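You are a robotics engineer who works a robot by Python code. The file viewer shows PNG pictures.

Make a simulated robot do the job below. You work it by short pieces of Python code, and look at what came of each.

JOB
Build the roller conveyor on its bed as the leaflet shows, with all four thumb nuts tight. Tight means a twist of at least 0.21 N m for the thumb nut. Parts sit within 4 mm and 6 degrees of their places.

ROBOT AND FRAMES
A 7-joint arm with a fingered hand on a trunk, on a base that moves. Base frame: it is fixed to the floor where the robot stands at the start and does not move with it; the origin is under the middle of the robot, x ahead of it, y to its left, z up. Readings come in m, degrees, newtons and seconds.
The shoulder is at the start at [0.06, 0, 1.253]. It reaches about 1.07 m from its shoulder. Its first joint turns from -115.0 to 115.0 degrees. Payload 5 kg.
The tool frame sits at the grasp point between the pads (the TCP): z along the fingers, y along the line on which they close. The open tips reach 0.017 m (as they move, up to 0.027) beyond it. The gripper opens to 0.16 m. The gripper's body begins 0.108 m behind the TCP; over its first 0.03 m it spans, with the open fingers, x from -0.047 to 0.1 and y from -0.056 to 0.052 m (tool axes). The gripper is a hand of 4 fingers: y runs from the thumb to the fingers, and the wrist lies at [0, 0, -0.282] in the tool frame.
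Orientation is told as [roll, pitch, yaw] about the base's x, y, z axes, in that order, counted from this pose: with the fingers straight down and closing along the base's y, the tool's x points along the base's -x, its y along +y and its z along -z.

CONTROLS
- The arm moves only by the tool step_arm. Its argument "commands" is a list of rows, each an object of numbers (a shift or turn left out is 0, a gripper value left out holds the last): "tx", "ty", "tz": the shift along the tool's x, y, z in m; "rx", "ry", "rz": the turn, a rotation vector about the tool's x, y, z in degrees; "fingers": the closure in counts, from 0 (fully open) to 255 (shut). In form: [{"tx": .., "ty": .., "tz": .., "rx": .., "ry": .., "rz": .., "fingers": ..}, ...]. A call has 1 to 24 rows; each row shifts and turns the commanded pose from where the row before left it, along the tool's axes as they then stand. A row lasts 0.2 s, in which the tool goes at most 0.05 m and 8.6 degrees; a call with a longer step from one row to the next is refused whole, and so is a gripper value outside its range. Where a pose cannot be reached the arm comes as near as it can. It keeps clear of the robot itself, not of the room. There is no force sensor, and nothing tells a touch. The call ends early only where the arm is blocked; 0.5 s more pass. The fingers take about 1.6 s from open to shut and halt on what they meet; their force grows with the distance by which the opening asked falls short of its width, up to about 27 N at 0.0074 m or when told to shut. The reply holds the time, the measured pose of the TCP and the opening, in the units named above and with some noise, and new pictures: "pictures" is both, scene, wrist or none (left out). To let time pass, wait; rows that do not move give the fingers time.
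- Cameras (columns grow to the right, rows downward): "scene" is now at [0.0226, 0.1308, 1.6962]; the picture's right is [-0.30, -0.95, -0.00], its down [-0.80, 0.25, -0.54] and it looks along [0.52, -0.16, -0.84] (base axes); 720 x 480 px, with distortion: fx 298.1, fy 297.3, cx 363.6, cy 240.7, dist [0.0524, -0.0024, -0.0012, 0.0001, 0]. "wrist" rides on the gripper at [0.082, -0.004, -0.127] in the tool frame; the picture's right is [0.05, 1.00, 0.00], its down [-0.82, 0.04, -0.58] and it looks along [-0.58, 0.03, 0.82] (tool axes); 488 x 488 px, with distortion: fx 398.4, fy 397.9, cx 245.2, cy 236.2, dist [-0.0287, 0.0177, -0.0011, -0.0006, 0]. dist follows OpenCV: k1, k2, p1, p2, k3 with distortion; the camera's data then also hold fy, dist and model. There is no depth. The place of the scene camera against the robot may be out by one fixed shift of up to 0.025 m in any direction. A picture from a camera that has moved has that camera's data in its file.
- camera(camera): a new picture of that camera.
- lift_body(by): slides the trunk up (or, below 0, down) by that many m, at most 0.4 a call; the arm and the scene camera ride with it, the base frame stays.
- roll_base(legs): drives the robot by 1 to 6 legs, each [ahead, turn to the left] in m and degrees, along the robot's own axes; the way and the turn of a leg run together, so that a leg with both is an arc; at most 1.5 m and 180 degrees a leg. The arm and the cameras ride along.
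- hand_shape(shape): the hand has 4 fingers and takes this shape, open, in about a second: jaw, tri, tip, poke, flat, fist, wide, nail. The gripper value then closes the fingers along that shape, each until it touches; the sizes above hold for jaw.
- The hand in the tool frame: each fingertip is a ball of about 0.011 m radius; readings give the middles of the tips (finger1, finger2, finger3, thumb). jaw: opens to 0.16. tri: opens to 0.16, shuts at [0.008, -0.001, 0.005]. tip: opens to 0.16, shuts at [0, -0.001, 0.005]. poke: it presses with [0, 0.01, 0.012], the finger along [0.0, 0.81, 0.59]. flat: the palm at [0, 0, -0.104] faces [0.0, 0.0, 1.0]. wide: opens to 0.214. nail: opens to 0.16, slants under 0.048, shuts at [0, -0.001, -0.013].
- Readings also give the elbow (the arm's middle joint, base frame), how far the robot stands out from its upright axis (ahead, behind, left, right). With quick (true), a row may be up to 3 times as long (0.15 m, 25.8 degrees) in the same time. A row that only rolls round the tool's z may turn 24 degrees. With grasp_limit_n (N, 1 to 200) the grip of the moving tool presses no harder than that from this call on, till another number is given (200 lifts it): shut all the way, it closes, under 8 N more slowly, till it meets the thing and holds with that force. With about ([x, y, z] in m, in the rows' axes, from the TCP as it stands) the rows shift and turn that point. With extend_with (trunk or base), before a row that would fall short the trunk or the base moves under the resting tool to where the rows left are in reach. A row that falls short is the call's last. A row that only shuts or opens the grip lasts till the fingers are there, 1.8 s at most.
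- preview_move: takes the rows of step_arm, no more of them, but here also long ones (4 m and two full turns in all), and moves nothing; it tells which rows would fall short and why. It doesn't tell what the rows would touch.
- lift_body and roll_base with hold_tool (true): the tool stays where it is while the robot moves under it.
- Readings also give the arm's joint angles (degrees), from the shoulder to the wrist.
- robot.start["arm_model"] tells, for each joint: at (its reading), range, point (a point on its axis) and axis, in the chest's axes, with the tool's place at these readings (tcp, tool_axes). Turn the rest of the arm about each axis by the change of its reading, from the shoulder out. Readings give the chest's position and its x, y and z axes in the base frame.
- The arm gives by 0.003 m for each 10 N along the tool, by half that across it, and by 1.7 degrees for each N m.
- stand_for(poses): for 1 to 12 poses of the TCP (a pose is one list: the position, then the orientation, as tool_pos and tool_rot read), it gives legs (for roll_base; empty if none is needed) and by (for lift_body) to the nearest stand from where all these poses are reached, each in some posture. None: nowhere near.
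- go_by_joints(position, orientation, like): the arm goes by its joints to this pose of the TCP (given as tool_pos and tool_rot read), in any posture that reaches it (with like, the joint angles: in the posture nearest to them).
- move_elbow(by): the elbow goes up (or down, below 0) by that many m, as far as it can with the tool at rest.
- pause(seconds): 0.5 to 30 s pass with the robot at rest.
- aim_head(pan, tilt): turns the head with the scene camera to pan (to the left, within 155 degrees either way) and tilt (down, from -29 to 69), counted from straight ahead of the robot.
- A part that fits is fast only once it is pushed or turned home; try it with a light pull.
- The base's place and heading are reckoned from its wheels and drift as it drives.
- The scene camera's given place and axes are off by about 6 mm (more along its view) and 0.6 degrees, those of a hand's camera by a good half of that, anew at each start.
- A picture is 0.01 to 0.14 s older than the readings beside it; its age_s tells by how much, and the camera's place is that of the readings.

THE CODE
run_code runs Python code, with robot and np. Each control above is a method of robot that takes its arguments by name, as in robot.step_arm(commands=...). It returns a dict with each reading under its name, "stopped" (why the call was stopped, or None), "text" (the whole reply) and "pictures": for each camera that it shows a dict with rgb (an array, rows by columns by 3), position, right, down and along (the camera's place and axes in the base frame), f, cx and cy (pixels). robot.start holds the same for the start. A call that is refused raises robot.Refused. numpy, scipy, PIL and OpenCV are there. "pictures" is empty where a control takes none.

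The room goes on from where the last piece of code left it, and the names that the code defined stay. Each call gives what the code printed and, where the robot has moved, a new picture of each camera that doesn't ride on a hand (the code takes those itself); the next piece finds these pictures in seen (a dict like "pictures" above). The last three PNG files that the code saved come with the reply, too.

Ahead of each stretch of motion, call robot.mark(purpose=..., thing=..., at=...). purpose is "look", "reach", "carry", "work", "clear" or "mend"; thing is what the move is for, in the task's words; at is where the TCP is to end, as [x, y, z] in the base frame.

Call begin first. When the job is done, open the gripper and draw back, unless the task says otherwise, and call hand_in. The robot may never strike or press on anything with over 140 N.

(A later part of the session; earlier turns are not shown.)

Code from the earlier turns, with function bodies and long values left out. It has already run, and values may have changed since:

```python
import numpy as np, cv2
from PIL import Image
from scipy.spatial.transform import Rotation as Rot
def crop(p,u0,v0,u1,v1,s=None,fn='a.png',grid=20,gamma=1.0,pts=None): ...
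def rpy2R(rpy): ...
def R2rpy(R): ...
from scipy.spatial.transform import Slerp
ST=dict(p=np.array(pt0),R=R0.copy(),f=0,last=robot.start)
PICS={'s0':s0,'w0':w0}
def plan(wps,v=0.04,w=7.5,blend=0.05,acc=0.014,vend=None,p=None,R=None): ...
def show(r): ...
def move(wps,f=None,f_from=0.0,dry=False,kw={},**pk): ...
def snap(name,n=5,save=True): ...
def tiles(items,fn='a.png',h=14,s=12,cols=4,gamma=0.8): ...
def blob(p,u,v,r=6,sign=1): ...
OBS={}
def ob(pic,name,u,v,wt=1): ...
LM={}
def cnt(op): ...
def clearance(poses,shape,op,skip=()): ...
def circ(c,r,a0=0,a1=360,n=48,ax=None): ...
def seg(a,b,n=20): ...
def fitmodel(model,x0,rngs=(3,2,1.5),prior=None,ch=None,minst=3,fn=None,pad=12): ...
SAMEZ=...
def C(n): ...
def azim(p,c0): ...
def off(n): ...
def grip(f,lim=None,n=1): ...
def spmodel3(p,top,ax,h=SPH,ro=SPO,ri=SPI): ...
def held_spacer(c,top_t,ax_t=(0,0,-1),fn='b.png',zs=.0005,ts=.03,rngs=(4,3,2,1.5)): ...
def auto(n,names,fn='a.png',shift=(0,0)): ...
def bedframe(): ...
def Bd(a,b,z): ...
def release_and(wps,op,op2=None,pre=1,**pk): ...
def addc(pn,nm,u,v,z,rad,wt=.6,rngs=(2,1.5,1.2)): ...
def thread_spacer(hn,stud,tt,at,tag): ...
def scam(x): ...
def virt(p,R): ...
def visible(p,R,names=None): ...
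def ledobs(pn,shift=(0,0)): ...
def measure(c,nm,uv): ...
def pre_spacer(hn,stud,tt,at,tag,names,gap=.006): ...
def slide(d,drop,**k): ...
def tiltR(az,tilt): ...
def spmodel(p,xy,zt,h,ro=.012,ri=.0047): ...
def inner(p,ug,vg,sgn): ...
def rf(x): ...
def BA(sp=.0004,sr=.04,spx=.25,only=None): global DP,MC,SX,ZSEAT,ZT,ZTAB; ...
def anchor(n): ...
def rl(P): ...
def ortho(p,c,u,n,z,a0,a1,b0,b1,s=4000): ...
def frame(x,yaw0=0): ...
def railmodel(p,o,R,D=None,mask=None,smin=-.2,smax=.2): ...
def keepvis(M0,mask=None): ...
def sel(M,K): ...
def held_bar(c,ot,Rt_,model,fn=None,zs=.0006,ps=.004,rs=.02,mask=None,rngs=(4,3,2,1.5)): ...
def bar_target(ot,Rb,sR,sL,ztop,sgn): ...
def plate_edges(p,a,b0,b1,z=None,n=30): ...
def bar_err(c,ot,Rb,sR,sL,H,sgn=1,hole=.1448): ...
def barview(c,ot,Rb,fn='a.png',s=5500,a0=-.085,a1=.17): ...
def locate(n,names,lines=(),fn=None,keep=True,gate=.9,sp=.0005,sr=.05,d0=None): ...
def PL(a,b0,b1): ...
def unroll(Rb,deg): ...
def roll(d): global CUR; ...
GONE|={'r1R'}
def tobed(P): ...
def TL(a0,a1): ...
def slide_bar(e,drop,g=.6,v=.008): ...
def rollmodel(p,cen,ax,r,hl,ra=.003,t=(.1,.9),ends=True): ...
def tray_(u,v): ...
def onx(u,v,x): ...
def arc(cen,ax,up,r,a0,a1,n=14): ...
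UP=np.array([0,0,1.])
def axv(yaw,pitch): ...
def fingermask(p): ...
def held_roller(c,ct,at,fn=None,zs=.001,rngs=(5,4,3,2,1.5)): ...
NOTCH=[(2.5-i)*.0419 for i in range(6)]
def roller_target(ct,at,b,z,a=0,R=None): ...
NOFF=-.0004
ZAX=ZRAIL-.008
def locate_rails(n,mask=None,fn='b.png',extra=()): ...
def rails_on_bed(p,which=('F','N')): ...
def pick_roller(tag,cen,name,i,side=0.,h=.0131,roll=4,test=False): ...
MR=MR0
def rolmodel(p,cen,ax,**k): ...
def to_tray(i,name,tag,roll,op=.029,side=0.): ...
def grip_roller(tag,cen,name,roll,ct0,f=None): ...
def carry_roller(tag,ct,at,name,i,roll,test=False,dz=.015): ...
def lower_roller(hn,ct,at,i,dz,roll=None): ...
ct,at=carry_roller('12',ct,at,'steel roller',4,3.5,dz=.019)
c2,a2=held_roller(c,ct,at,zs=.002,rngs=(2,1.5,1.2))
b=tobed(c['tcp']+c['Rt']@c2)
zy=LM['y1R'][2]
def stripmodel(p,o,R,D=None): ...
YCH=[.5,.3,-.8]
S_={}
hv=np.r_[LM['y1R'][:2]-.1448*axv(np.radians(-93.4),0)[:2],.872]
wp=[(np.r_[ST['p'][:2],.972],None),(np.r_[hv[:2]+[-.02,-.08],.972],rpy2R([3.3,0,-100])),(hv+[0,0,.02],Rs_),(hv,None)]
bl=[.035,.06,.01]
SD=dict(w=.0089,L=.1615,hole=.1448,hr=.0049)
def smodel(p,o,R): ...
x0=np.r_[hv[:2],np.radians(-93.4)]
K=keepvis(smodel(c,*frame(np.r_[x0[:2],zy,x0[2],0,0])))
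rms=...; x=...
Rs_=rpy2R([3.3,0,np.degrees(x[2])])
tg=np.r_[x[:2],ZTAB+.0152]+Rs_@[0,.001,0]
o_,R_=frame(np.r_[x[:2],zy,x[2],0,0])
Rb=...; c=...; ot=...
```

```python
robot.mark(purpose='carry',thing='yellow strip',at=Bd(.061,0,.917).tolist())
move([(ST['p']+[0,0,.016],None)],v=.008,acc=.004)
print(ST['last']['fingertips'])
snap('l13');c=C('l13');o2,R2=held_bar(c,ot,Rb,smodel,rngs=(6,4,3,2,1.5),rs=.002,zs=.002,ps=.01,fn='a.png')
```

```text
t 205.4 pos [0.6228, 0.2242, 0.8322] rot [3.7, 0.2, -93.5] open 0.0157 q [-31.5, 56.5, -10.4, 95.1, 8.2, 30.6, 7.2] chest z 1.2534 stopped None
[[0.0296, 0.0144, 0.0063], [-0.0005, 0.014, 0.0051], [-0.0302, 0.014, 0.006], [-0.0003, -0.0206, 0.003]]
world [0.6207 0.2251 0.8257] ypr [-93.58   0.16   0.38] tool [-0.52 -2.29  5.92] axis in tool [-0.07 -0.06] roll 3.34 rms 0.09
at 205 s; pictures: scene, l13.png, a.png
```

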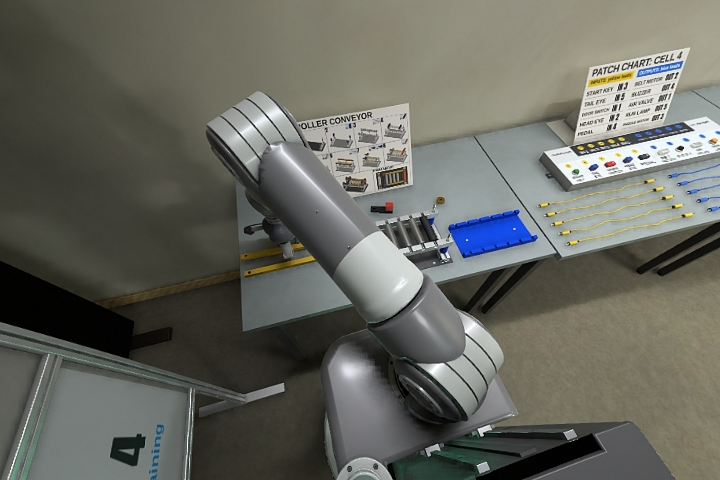

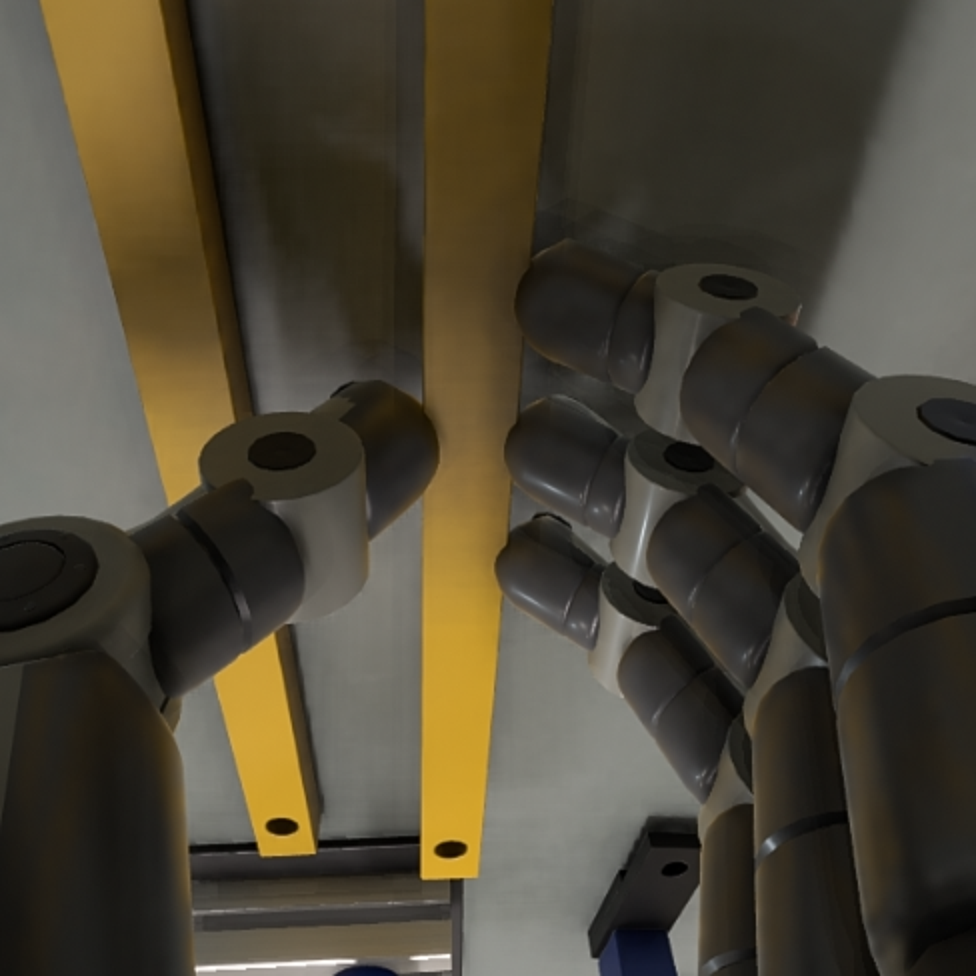

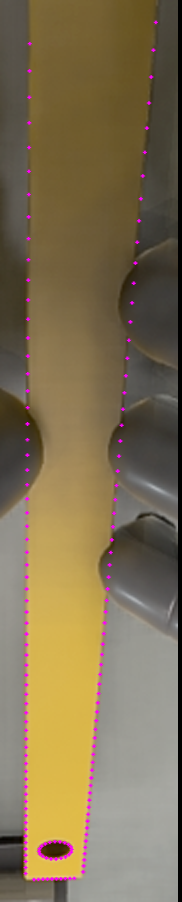

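```python
def held_strip(c,ot,Rt_,xt,fn=None,rngs=(3,2,1.5)):
    o=c['tcp']+c['Rt']@ot;R=c['Rt']@Rt_;x0=np.r_[o,Rot.from_matrix(R).as_euler('ZYX')];K=keepvis(smodel(c,*frame(x0)),MS)
    x,rms=fitmodel(lambda x:sel(smodel(c,*frame(x)),K),x0,rngs=rngs,prior=lambda x:[(x[2]-x0[2])/.002,(x[4]-x0[4])/.02,(x[5]-x0[5])/.001,((x[:3]-c['tcp'])@c['Rt'][:,0]-xt)/.00005],fn=fn)
    o,R=frame(x);ot=c['Rt'].T@(o-c['tcp']);Rt_=c['Rt'].T@R
    print('world',o,'ypr',np.round(np.degrees(x[3:]),2),'tool',np.round(ot*1e3,2),'axis in tool',np.round(np.degrees(Rt_[:,0]),2)[1:],'rms',round(rms,2));return ot,Rt_
MS=np.zeros((488,488),np.uint8)
for (u,v,r_) in((200,222,30),(285,152,36),(280,225,36),(272,282,33)):cv2.circle(MS,(u,v),r_,1,-1)
SH=.0123
ot,Rb=held_strip(C('l13'),o2,R2,0.)
hov,Rn=bar_target(ot,Rb,'FR','FL',ZT+SH+.010,1);print(hov,R2rpy(Rn))
wp=[(np.r_[ST['p'][:2],.99],None),(hov+[0,0,.02],Rn),(hov,None)];bl=[.04,.015]
ps=plan(wp,blend=bl,v=.036,acc=.008,vend=.005);print(clearance(ps,'jaw',.018),[np.round(p,3).tolist() for p,R in ps[:9]])
move(wp,blend=bl,v=.036,acc=.008,vend=.005)
snap('h13');c=C('h13')
```

```text
world [0.6207 0.2257 0.8259] ypr [-93.58   0.14   0.38] tool [-0.   -2.28  5.69] axis in tool [-0.07 -0.08] rms 0.12
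[ 0.5769 -0.1279  0.9657] [  3.3439   0.0711 -92.0325]
{'NR': 0.162, 'NL': 0.108, 'FR': 0.103, 'FL': 0.028, 'leaf': 0.167, 'minz': 0.817} [[0.623, 0.226, 0.837], [0.623, 0.226, 0.849], [0.623, 0.226, 0.868], [0.623, 0.226, 0.895], [0.623, 0.226, 0.93], [0.623, 0.225, 0.964], [0.621, 0.211, 0.984], [0.617, 0.181, 0.989], [0.612, 0.146, 0.989]]
t 209.9 pos [0.5765, -0.1291, 0.9635] rot [3.4, 0.3, -91.8] open 0.0156 q [5.6, 34.1, -11.3, 113.4, 5.4, 35.4, -34.5] chest z 1.2526 stopped None
at 210 s; pictures: scene, h13.png
```

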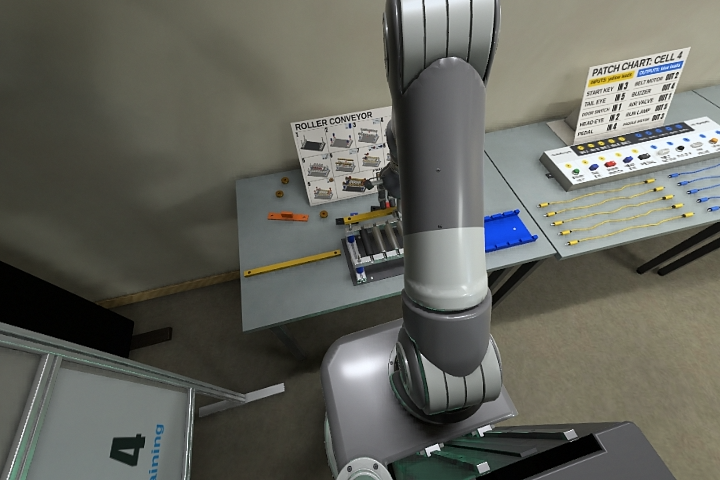

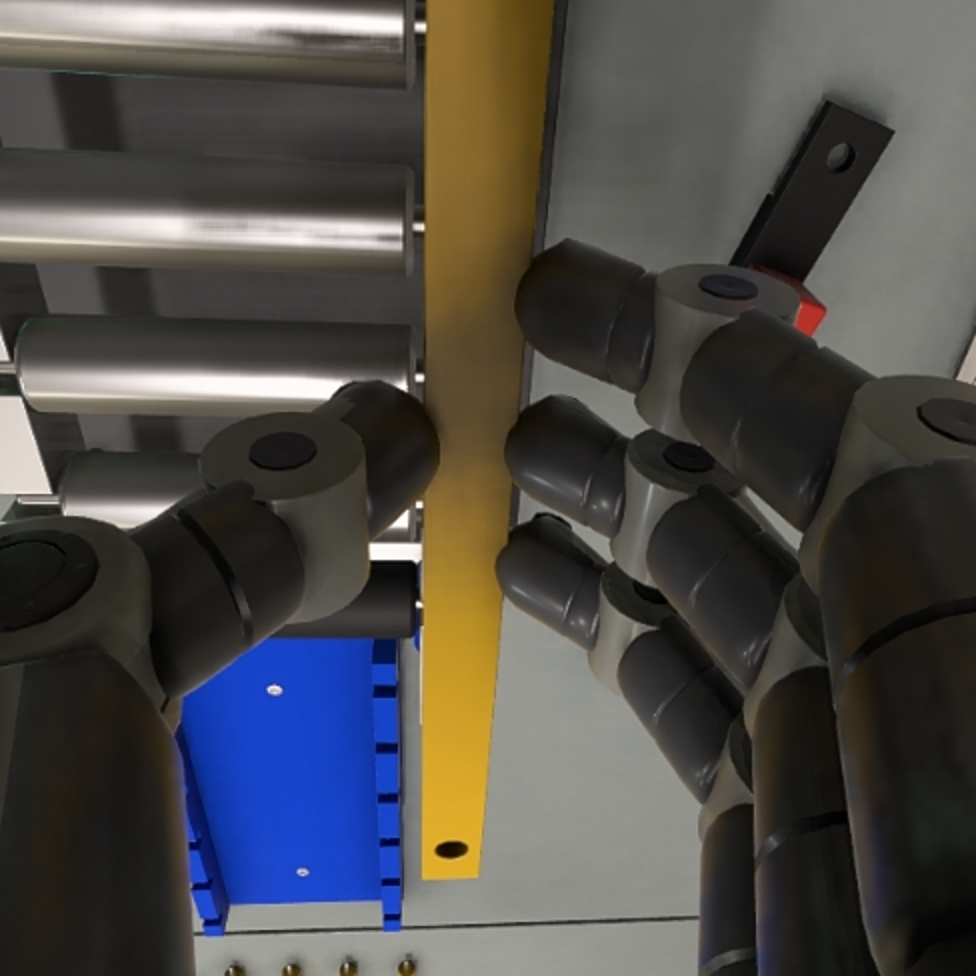

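```python
SAMEZ.append(['tr1','tr2'])
its=[]
for n,nm,u,v,r_ in(('w7','tr1',101,155,11),('w9','tr1',187,157.5,11),('l9','tr1',183,174,12),('w11','tr2',264.5,158.5,10),('w12','tr2',189,162,11),('h13','tr1',137,344.5,6),('h13','tr2',151,435.5,5)):
    q=dict(PICS[n]);q['rgb']=np.repeat(q['rgb'][...,:1],3,2);uv=blob(q,u,v,r_);ob(n,nm,*uv,.6);its.append((PICS[n],*uv,n+nm,[uv]))
NEW=[];addc('h13','rdH',420,78,LM['rdH'][2],[.0047],.6);tiles(its+NEW,h=13,s=9)
BA(only=['h13','w7','w9','l9','w11','w12']);print(LM['tr1'],LM['tr2'])
def measure(c,nm,uv,_m=measure):
    if nm[:2]=='tr':
        q=dict(c);q['rgb']=np.repeat(q['rgb'][...,:1],3,2);return np.array(blob(q,*uv,int(398*.0045/np.linalg.norm(LM[nm]-c['position'])+2))),.6
    return _m(c,nm,uv)
c=locate('h13',['tr1','tr2','rdH'],[PL(.0949,0.0,.07)],sp=.0008)
ot,Rb=held_strip(c,ot,Rb,0.);e=bar_err(c,ot,Rb,'FR','FL',SH)
```

```text
cost 52.5 n 130 mount mm [2.3255 1.4493 5.2116] deg [-0.0141 -0.1115 -0.0511] ZT 0.9372 stands {0: [-1.98, -2.1, 0.05, 0.01, 0.0, -0.2], 1: [-1.56, -0.3, 0.16, -0.02, -0.01, -0.07]}
h13 d [ 0.02  0.14 -0.26] [ 0.01 -0.    0.01] {'tr1': [0.1, 0.0], 'tr2': [0.1, -0.2], 'rdH': [-0.1, -0.1]}
l9 d [-0.56  1.28  0.49] [0.01 0.   0.  ] {'tr1': [-0.4, 0.3]}
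w11 d [ 0.12 -0.32  0.04] [-0. -0.  0.] {'tr2': [0.2, -0.1]}
w12 d [ 0.1   0.49 -0.01] [ 0. -0. -0.] {'tr2': [-0.2, -0.0]}
w7 d [ 0.32 -0.34 -0.24] [-0.01 -0.   -0.  ] {'tr1': [0.2, -0.2]}
w9 d [ 0.01  0.01 -0.01] [ 0. -0. -0.] {'tr1': [-0.0, -0.0]}
[ 0.479  -0.3828  0.8025] [ 0.472  -0.5663  0.8025]
h13 tcp [ 0.5771 -0.129   0.9631] [  3.36   0.28 -91.83] d [-0.07  0.15 -0.36] [ 0.01 -0.    0.02] {'tr1': [0.2, 0.1], 'tr2': [0.1, -0.1], 'rdH': [0.1, -0.0]} [0.02]
world [ 0.5752 -0.1289  0.9571] ypr [-91.88   0.3    0.02] tool [-0.   -2.25  5.86] axis in tool [-0.04  0.02] rms 0.12
FR stud minus hole (bottom) mm [-1.07  0.42 -7.02]
FL stud minus hole (bottom) mm [ 0.21  0.79 -8.39]
at 210 s; pictures: a.png
```

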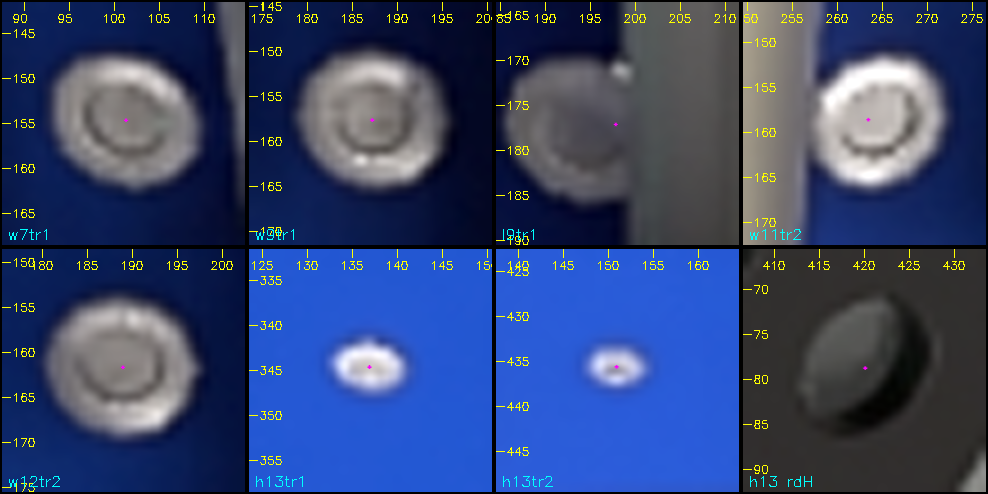

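```python
del OBS[('l9','tr1')],OBS[('w11','tr2')]
BA();ZRAIL=ZT-.0388
c=C('g13');o_=np.r_[LM['y1R'][:2]-.1448*axv(np.radians(-93.58),0)[:2],LM['y1R'][2]]
a_,b_=held_bar(c,ot,Rb,smodel,rngs=(3,2,1.5),rs=.002,zs=.002,ps=.001,mask=MS)
Rb0=c['Rt'].T@frame(np.r_[0,0,0,np.radians(-93.58),0,0])[1];a_,b_=held_bar(c,ot,Rb0,smodel,rngs=(3,2,1.5),rs=.002,zs=.002,ps=.0003,mask=MS);XT=a_[0]
c=locate('h13',['tr1','tr2','rdH'],[PL(.0949,0.0,.07)],sp=.0008)
ot,Rb=held_strip(c,ot,Rb,XT);e=bar_err(c,ot,Rb,'FR','FL',SH)
anchor('h13');p1,Rn=bar_target(ot,Rb,'FR','FL',ZT+SH+.002,1)
Rn=Slerp([0,1],Rot.from_matrix([ST['R'],Rn]))(.75).as_matrix()
move([(p1+[0,0,.002],Rn),(p1,None)],v=.012,acc=.004,blend=.001)
snap('i13',save=False);c=locate('i13',['tr1','tr2','rdH'],[PL(.0949,0.0,.07)],sp=.0008)
ot,Rb=held_strip(c,ot,Rb,XT);e=bar_err(c,ot,Rb,'FR','FL',SH)
```

```text
cost 42.7 n 128 mount mm [2.2909 1.4939 4.8007] deg [-0.0083 -0.1141 -0.0498] ZT 0.9376 stands {0: [-1.98, -2.09, 0.07, 0.01, 0.0, -0.19], 1: [-1.56, -0.33, 0.19, -0.02, -0.01, -0.06]}
world [0.6215 0.2251 0.8134] ypr [-93.58   0.26  -0.01] tool [-0.98 -2.44  5.34] axis in tool [-0.06  0.02] roll 3.34 rms 0.11
world [0.6216 0.226  0.8132] ypr [-93.59   0.    -0.  ] tool [-0.05 -2.44  5.52] axis in tool [-0.06 -0.24] roll 3.34 rms 0.1
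h13 tcp [ 0.5771 -0.1289  0.9633] [  3.36   0.27 -91.84] d [-0.06  0.2  -0.18] [0.   0.   0.02] {'tr1': [0.0, 0.1], 'tr2': [0.1, -0.1], 'rdH': [-0.0, -0.1]} [0.01]
world [ 0.5752 -0.1289  0.9577] ypr [-91.88   0.28   0.02] tool [-0.05 -2.22  5.49] axis in tool [-0.05  0.  ] rms 0.12
FR stud minus hole (bottom) mm [-1.04  0.47 -7.18]
FL stud minus hole (bottom) mm [ 0.19  0.78 -8.43]
t 210.9 pos [0.5771, -0.1297, 0.9592] rot [3.4, 0.3, -91.8] open 0.0156 q [5.6, 34.7, -11.0, 113.5, 5.9, 34.6, -34.4] chest z 1.2526 stopped None
i13 tcp [ 0.5768 -0.1275  0.9585] [  3.39   0.3  -91.84] d [-0.32 -0.12 -0.03] [-0.    0.    0.01] {'tr1': [-0.0, 0.1], 'tr2': [0.1, -0.0], 'rdH': [-0.0, 0.0]} [-0.01]
world [ 0.5749 -0.1275  0.9528] ypr [-91.89   0.29   0.04] tool [-0.05 -2.23  5.59] axis in tool [-0.06 -0.01] rms 0.1
FR stud minus hole (bottom) mm [-0.78 -0.93 -2.27]
FL stud minus hole (bottom) mm [ 0.39 -0.61 -3.61]
at 211 s; pictures: scene
```

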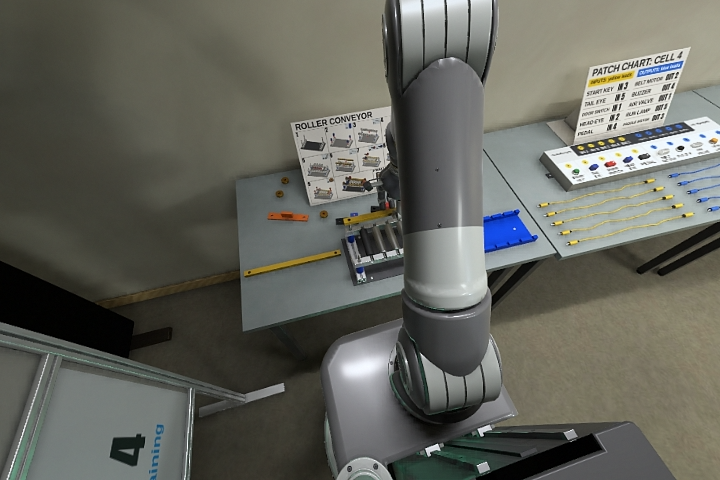

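```python
slide_bar(e,.011,g=.6,v=.006)
snap('i13b',save=False);c=locate('i13b',['tr1','tr2','rdH'],[PL(.0949,0.0,.07)],sp=.0008)
o2,R2=held_strip(c,ot,Rb,XT,rngs=(6,4,3,2,1.5));e=bar_err(c,o2,R2,'FR','FL',SH)
if min(e[0][2],e[1][2])>.0055:
    slide_bar(e,.0388-(e[0][2]+e[1][2])/2,v=.012,g=.5)
    snap('j13');c=locate('j13',['tr1','tr2','rdH'],[],sp=.0008,keep=False)
    o2,R2=held_strip(c,o2,R2,XT,rngs=(5,3,2,1.5));e=bar_err(c,o2,R2,'FR','FL',SH);print(ST['p'])
```

```text
t 212.0 pos [0.5785, -0.1291, 0.9481] rot [3.4, 0.3, -92.3] open 0.0156 q [6.0, 36.0, -10.7, 113.2, 6.6, 33.4, -34.1] chest z 1.2526 stopped None
i13b tcp [ 0.5773 -0.1286  0.9478] [  3.38   0.29 -92.31] d [-0.68  0.36 -0.57] [0.01 0.01 0.02] {'tr1': [0.0, 0.1], 'tr2': [0.2, -0.1], 'rdH': [-0.0, -0.1]} [0.07]
world [ 0.5754 -0.1286  0.9419] ypr [-92.24   0.32   0.03] tool [-0.05 -2.22  5.72] axis in tool [0.07 0.04] rms 0.1
FR stud minus hole (bottom) mm [-0.4   0.14  8.66]
FL stud minus hole (bottom) mm [-0.99  0.52  7.18]
t 213.4 pos [0.5781, -0.129, 0.9182] rot [3.5, 0.2, -92.3] open 0.0156 q [7.2, 39.5, -9.3, 112.8, 8.5, 29.6, -34.0] chest z 1.253 stopped None
j13 tcp [ 0.5771 -0.129   0.9187] [  3.48   0.2  -92.33] d [-0.19  0.19 -0.23] [0.01 0.   0.01] {'tr1': [-0.1, 0.1], 'tr2': [0.1, -0.2], 'rdH': [-0.0, -0.1]} []
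world [ 0.5752 -0.129   0.9131] ypr [-92.27   0.02   0.13] tool [-0.05 -2.2   5.42] axis in tool [ 0.08 -0.18] rms 0.08
FR stud minus hole (bottom) mm [-0.15  0.58 36.71]
FL stud minus hole (bottom) mm [-0.89  0.96 36.75]
[ 0.5762 -0.1285  0.9156]
at 213 s; pictures: scene, j13.png
```

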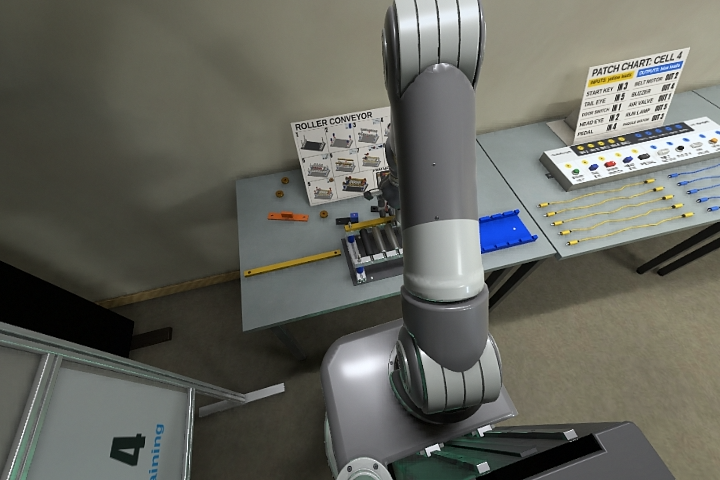

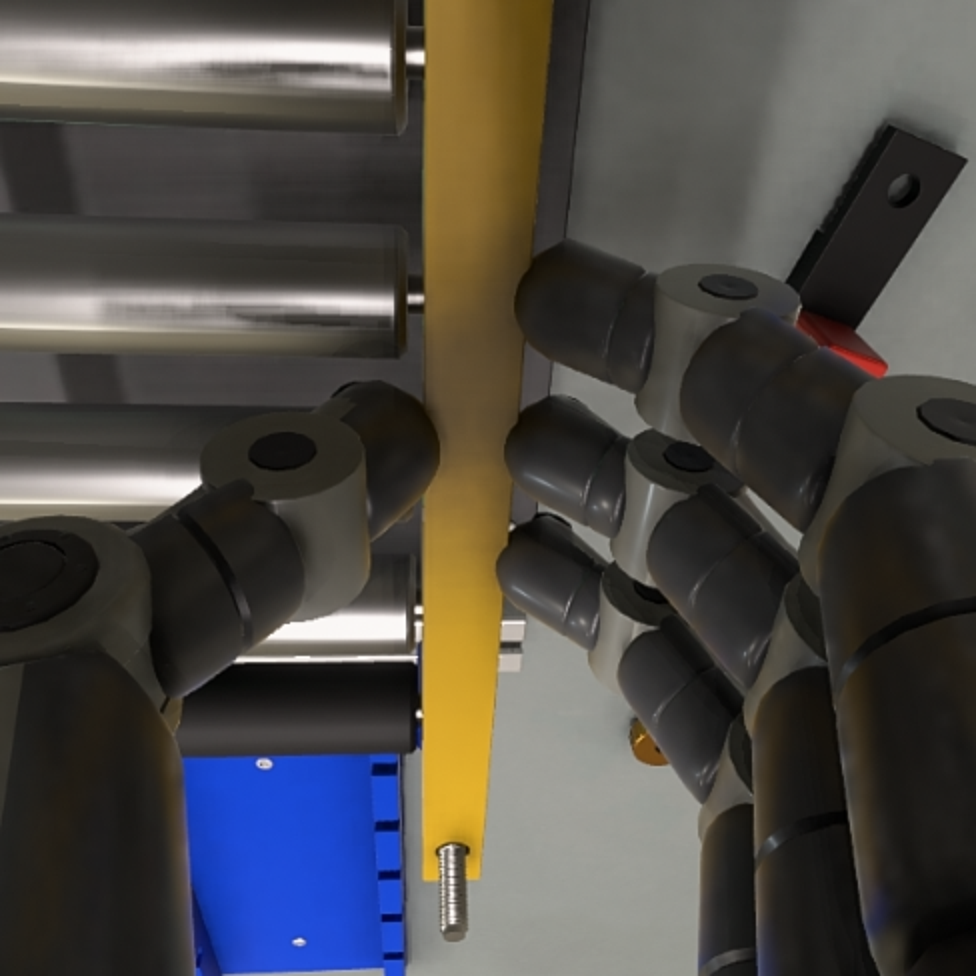

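```python
SH=.014;ZSTRIP=.9131;GONE|={'y1R'}
robot.mark(purpose='clear',thing='yellow strip',at=Bd(.061,0,.98).tolist())
grip(cnt(.031))
Rs_=rpy2R([3.3,0,-92.2]);hv=np.r_[LM['y2R'][:2]-.1448*axv(np.radians(-92.2),0)[:2],.872];print(hv)
wp=[(np.r_[ST['p'][:2],.982],None),(np.r_[hv[:2]+[0,-.04],.982],Rs_),(hv+[0,0,.02],None),(hv,None)]
bl=[.035,.06,.01];print(clearance(plan(wp,blend=bl,v=.01),'jaw',.03))
robot.mark(purpose='reach',thing='yellow strip',at=[*hv[:2].round(4),.819])
move(wp,blend=bl,v=.045,vend=.006)
snap('w14');c=locate('w14',['y2R','led'],sp=.0008)
x0=np.r_[hv[:2],np.radians(-92.2)];K=keepvis(smodel(c,*frame(np.r_[x0[:2],zy,x0[2],0,0])))
x,rms=fitmodel(lambda x:sel(smodel(c,*frame(np.r_[x[:2],zy,x[2],0,0])),K),x0,rngs=(5,4,3,2),fn='a.png');print(x[:2],np.degrees(x[2]),rms)
```

```text
t 214.8 pos [0.5777, -0.1283, 0.9171] rot [3.4, 0.3, -92.4] open 0.036 q [7.3, 39.8, -9.2, 112.8, 8.7, 29.3, -34.0] chest z 1.2528 stopped None
[[0.0294, 0.0265, 0.0061], [-0.0006, 0.0242, 0.0065], [-0.03, 0.0261, 0.0058], [-0.0001, -0.0307, 0.0043]]
[0.5647 0.2231 0.872 ]
{'NR': 0.149, 'NL': 0.078, 'FR': 0.102, 'FL': 0.026, 'leaf': 0.21, 'minz': 0.853}
t 218.6 pos [0.566, 0.2241, 0.8722] rot [3.4, 0.0, -92.4] open 0.0333 q [-34.5, 47.2, -10.6, 107.4, 8.5, 27.4, 8.6] chest z 1.2526 stopped None
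w14 tcp [0.5656 0.2324 0.8799] [  3.4    0.03 -92.38] d [0.06 8.99 7.61] [-0.    0.    0.02] {'y2R': [-0.2, 0.1], 'led': [0.1, -0.1]} []
[0.5648 0.2231] -92.1956121411888 0.5570997833559259
at 219 s; pictures: scene, w14.png, a.png
```

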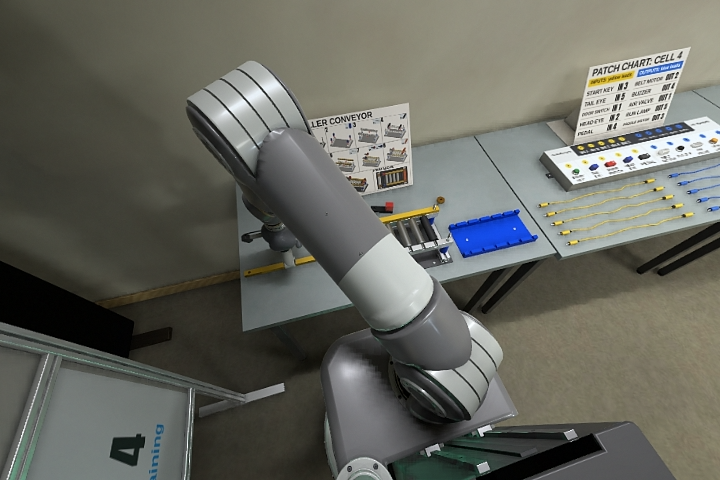

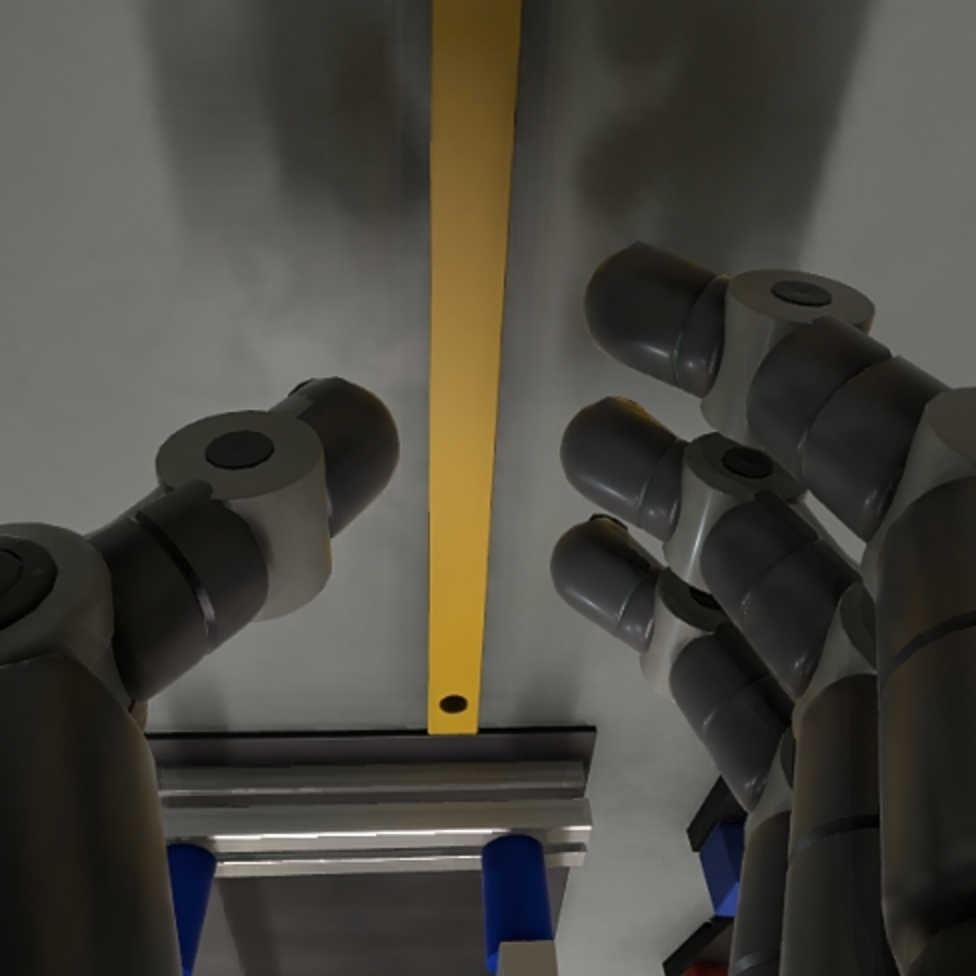

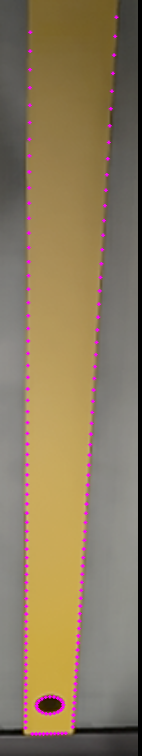

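```python
c=locate('w14',['y2R'],sp=.0008)
x,rms=fitmodel(lambda x:sel(smodel(c,*frame(np.r_[x[:2],zy,x[2],0,0])),K),x0,rngs=(5,4,3,2));print(x[:2],np.degrees(x[2]),rms)
assert rms<.25
anchor('w14');Rs_=rpy2R([3.3,0,np.degrees(x[2])]);tg=np.r_[x[:2],.8183]+Rs_@[0,.0015,0]
robot.mark(purpose='reach',thing='yellow strip',at=tg.tolist())
move([(tg+[0,0,.02],Rs_),(tg,None)],v=.018,acc=.006,vend=.003,blend=.008)
grip(255,200)
snap('g14',save=False);c=C('g14');o_,R_=frame(np.r_[x[:2],zy,x[2],0,0])
ot,Rb=held_bar(c,c['Rt'].T@(o_-c['tcp']),c['Rt'].T@R_,smodel,rngs=(6,4,3,2,1.5),rs=.002,zs=.002,ps=.0003,fn='a.png',mask=MS);XT=ot[0];GONE|={'y2R'}
assert ot[2]<.0075
hov,Rn=bar_target(ot,Rb,'NR','NL',ZT+SH+.010,1);print(hov,R2rpy(Rn))
robot.mark(purpose='carry',thing='yellow strip',at=Bd(-.061,0,.922).tolist())
wp=[(np.r_[ST['p'][:2],.99],None),(hov+[0,0,.02],Rn),(hov,None)];bl=[.04,.015]
ps=plan(wp,blend=bl,v=.036,acc=.006,vend=.005);print(clearance(ps,'jaw',.018))
move(wp,blend=bl,v=.036,acc=.006,vend=.005)
snap('h14');c=C('h14');ot,Rb=held_strip(c,ot,Rb,XT,rngs=(5,3,2,1.5))
```

```text
w14 tcp [0.5655 0.2231 0.8726] [  3.4    0.03 -92.4 ] d [-0.04 -0.25  0.32] [-0.  0. -0.] {'y2R': [-0.0, 0.0]} []
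[0.5647 0.2232] -92.17908420091969 0.089766501921067
t 220.7 pos [0.5675, 0.2229, 0.8203] rot [3.1, 0.0, -91.9] open 0.0322 q [-32.6, 53.9, -8.5, 104.5, 10.2, 23.0, 8.7] chest z 1.2527 stopped None
t 222.0 pos [0.5675, 0.2217, 0.8204] rot [3.1, 0.0, -91.9] open 0.0155 q [-32.6, 53.9, -8.5, 104.4, 10.2, 23.0, 8.6] chest z 1.2526 stopped None
[[0.0306, 0.016, 0.0067], [-0.0008, 0.0168, 0.0058], [-0.0307, 0.0164, 0.0057], [-0.0009, -0.0227, 0.0037]]
world [0.5652 0.2231 0.8133] ypr [-92.2   0.   -0. ] tool [ 0.65 -2.53  6.82] axis in tool [-0.3  -0.02] roll 3.11 rms 0.12
[ 0.4549 -0.1244  0.9686] [  3.1109   0.0014 -91.8172]
{'NR': 0.104, 'NL': 0.034, 'FR': 0.138, 'FL': 0.053, 'leaf': 0.208, 'minz': 0.803}
t 226.7 pos [0.4568, -0.1253, 0.9695] rot [2.9, -0.1, -91.9] open 0.0142 q [6.9, 23.3, -12.9, 133.8, 9.8, 24.7, -38.3] chest z 1.2532 stopped None
world [ 0.4538 -0.1234  0.9627] ypr [-92.82   0.27  -0.2 ] tool [ 0.65 -2.17  5.61] axis in tool [-1.03  0.34] rms 0.13
at 227 s; pictures: scene, a.png, h14.png
```

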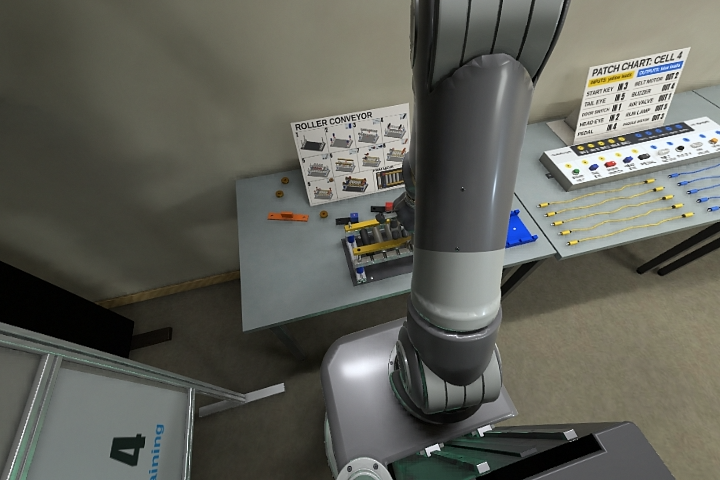

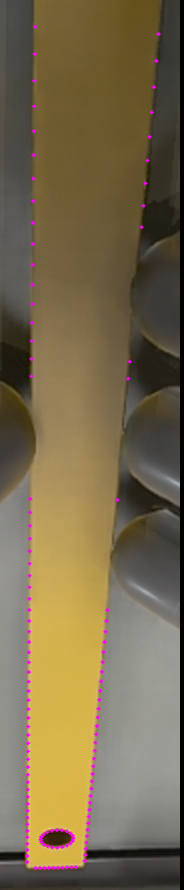

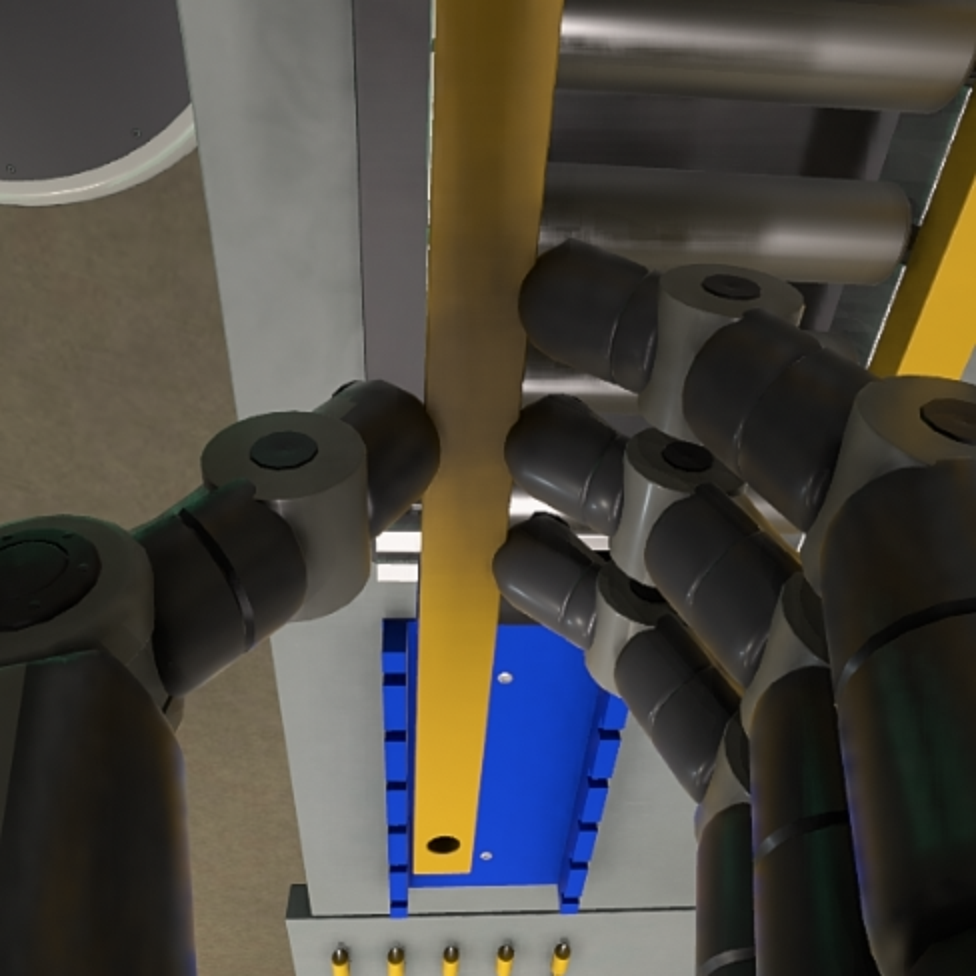

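```python
LN=lambda:[PL(-.0949,-.03,.06),TL(-.082,-.072)]
c=locate('h14',['tr1','tr2'],LN(),sp=.0008)
ot,Rb=held_strip(c,ot,Rb,XT);e=bar_err(c,ot,Rb,'NR','NL',SH)
anchor('h14');p1,Rn=bar_target(ot,Rb,'NR','NL',ZT+SH+.003,1)
move([(p1+[0,0,.003],Rn),(p1,None)],v=.012,acc=.004,blend=.0015)
snap('i14',save=False);c=locate('i14',['tr1','tr2'],LN(),sp=.0008)
ot,Rb=held_strip(c,ot,Rb,XT);e=bar_err(c,ot,Rb,'NR','NL',SH)
```

```text
h14 tcp [ 0.4558 -0.1243  0.9684] [  2.91  -0.12 -91.8 ] d [ 0.14 -0.16 -0.08] [ 0.01 -0.    0.01] {'tr1': [-0.2, 0.1], 'tr2': [0.1, -0.2]} [0.0, -0.06]
world [ 0.4539 -0.1236  0.9627] ypr [-92.81   0.3   -0.2 ] tool [ 0.65 -2.17  5.53] axis in tool [-1.03  0.37] rms 0.13
NR stud minus hole (bottom) mm [  0.67  -0.42 -10.38]
NL stud minus hole (bottom) mm [ -2.83   0.13 -11.73]
t 227.8 pos [0.4559, -0.1252, 0.9617] rot [3.4, -0.3, -90.8] open 0.0142 q [8.1, 24.1, -11.7, 134.2, 10.9, 22.6, -39.3] chest z 1.2532 stopped None
i14 tcp [ 0.4556 -0.1242  0.9612] [  3.42  -0.34 -90.78] d [ 0.19  0.53 -0.11] [-0.   -0.    0.02] {'tr1': [6.6, -0.3], 'tr2': [6.0, 0.4]} [-0.03, -0.01]
world [ 0.4537 -0.1236  0.9557] ypr [-91.97  -0.05   0.31] tool [ 0.65 -2.22  5.44] axis in tool [-1.21  0.22] rms 0.12
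NR stud minus hole (bottom) mm [-1.39 -0.26 -4.25]
NL stud minus hole (bottom) mm [-0.65  0.11 -3.81]
at 228 s; pictures: scene
```

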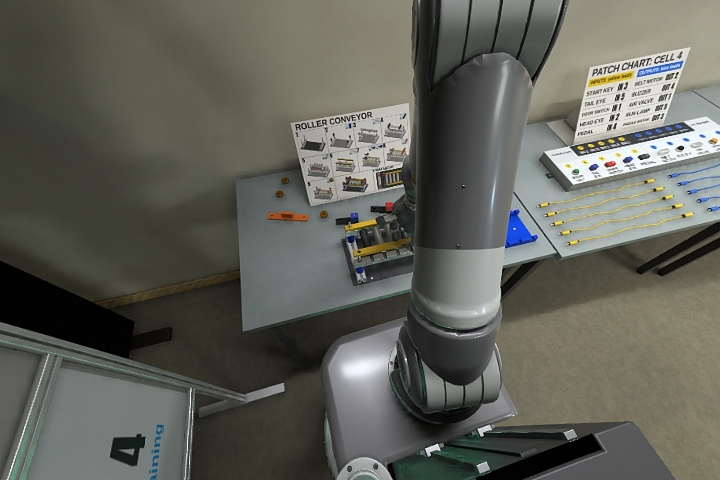

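```python
slide_bar(e,.012,g=.85,v=.006)
snap('i14b',save=False);c=locate('i14b',[],LN(),sp=.0008)
o2,R2=held_strip(c,ot,Rb,XT,rngs=(6,4,3,2,1.5));e=bar_err(c,o2,R2,'NR','NL',SH)
if min(e[0][2],e[1][2])>.0055:
    slide_bar(e,.0385-.0028-(e[0][2]+e[1][2])/2,v=.012,g=.5)
    snap('j14');c=locate('j14',[],[PL(-.0949,-.03,.04)],sp=.0008,keep=False)
    o2,R2=held_strip(c,o2,R2,XT,rngs=(5,3,2,1.5));e=bar_err(c,o2,R2,'NR','NL',SH);print(ST['p'])
```

```text
t 228.9 pos [0.4546, -0.1253, 0.9499] rot [3.3, -0.3, -91.0] open 0.0142 q [9.2, 25.8, -10.5, 134.2, 12.3, 20.6, -39.7] chest z 1.2532 stopped None
i14b tcp [ 0.4547 -0.1245  0.9497] [  3.37  -0.32 -90.86] d [-0.34 -0.32  0.4 ] [-0.01  0.    0.01] {} [-0.02, -0.07]
world [ 0.4528 -0.1239  0.9444] ypr [-92.06   0.05   0.26] tool [ 0.65 -2.24  5.17] axis in tool [-1.22  0.3 ] rms 0.11
NR stud minus hole (bottom) mm [-0.23  0.03  7.28]
NL stud minus hole (bottom) mm [0.11 0.41 7.22]
t 230.6 pos [0.4559, -0.125, 0.9221] rot [3.4, -0.1, -90.9] open 0.0142 q [12.1, 30.0, -7.3, 134.0, 15.4, 15.7, -40.3] chest z 1.2533 stopped None
j14 tcp [ 0.4542 -0.1239  0.9222] [  3.45  -0.25 -90.86] d [-0.15  0.01  0.01] [0.   0.   0.01] {} [-0.04]
world [ 0.4523 -0.1233  0.9168] ypr [-92.05   0.07   0.35] tool [ 0.65 -2.25  5.26] axis in tool [-1.2   0.25] rms 0.1
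NR stud minus hole (bottom) mm [ 0.18 -0.6  34.97]
NL stud minus hole (bottom) mm [ 0.57 -0.21 34.78]
[ 0.4537 -0.1242  0.9198]
at 231 s; pictures: scene, j14.png
```

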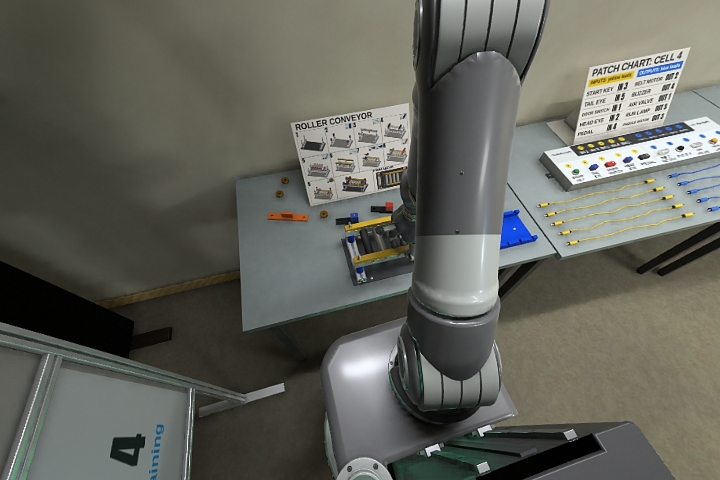

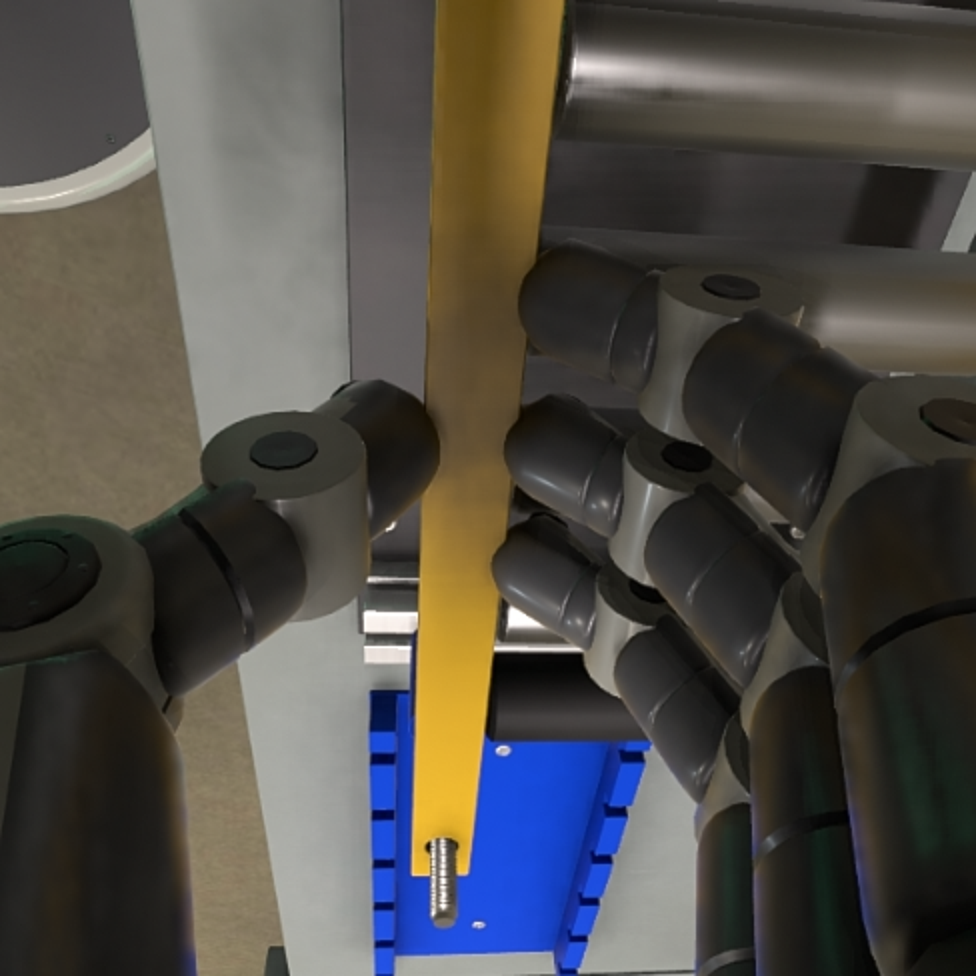

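```python
robot.mark(purpose='clear',thing='yellow strip',at=Bd(-.061,0,.98).tolist())
grip(cnt(.03))
snap('r14',save=False);c=locate('r14',[],[PL(-.0949,-.03,.04)],sp=.0008,keep=False)
MS0=MS.copy();MS=cv2.dilate(MS,np.ones((1,9),np.uint8))
held_strip(c,o2+[0,0,.0037],R2,XT,rngs=(6,5,3,2,1.5));MS=MS0
ub=LM['led']-LM['blH'];print(ub,np.linalg.norm(ub[:2]),np.degrees(np.arctan2(ub[1],ub[0])));ub[2]=0;ub/=np.linalg.norm(ub);nb=np.cross(UP,ub)
ims=[ortho(C(n),LM['blH'],ub,nb,0,-.025,.08,-.025,.025,s=6500) for n in('h3','i3','w1','w13')]
ims2=[ortho(C(n),LM['blH'],ub,nb,LM['led'][2]-LM['blH'][2],-.025,.08,-.025,.025,s=6500) for n in('h3','i3','w1','w13')]
Image.fromarray(np.hstack([np.vstack(ims),np.vstack(ims2)])).save('a.png')
crop(PICS['j3'],260,140,488,450,fn='b.png',gamma=.45,s=4);crop(PICS['j2'],140,370,280,460,fn='c.png',gamma=.45,s=8)
```

```text
t 231.8 pos [0.4556, -0.1249, 0.9216] rot [3.5, -0.2, -90.7] open 0.0324 q [12.1, 30.1, -7.3, 133.9, 15.4, 15.7, -40.3] chest z 1.2532 stopped None
[[0.0299, 0.0283, 0.0065], [0.0001, 0.0245, 0.0066], [-0.0302, 0.0278, 0.0056], [0.0004, -0.028, 0.0038]]
r14 tcp [ 0.454  -0.1239  0.9217] [  3.46  -0.27 -90.79] d [-0.38  0.01  0.03] [0.   0.   0.01] {} [-0.03]
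world [ 0.4525 -0.1233  0.9146] ypr [-91.96   0.24   0.35] tool [ 0.65 -1.95  7.03] axis in tool [-1.2   0.44] rms 0.13
[-0.0102 -0.055   0.0295] 0.055965286978988386 -100.50683900438344
at 232 s; pictures: scene, a.png, b.png, c.png
```

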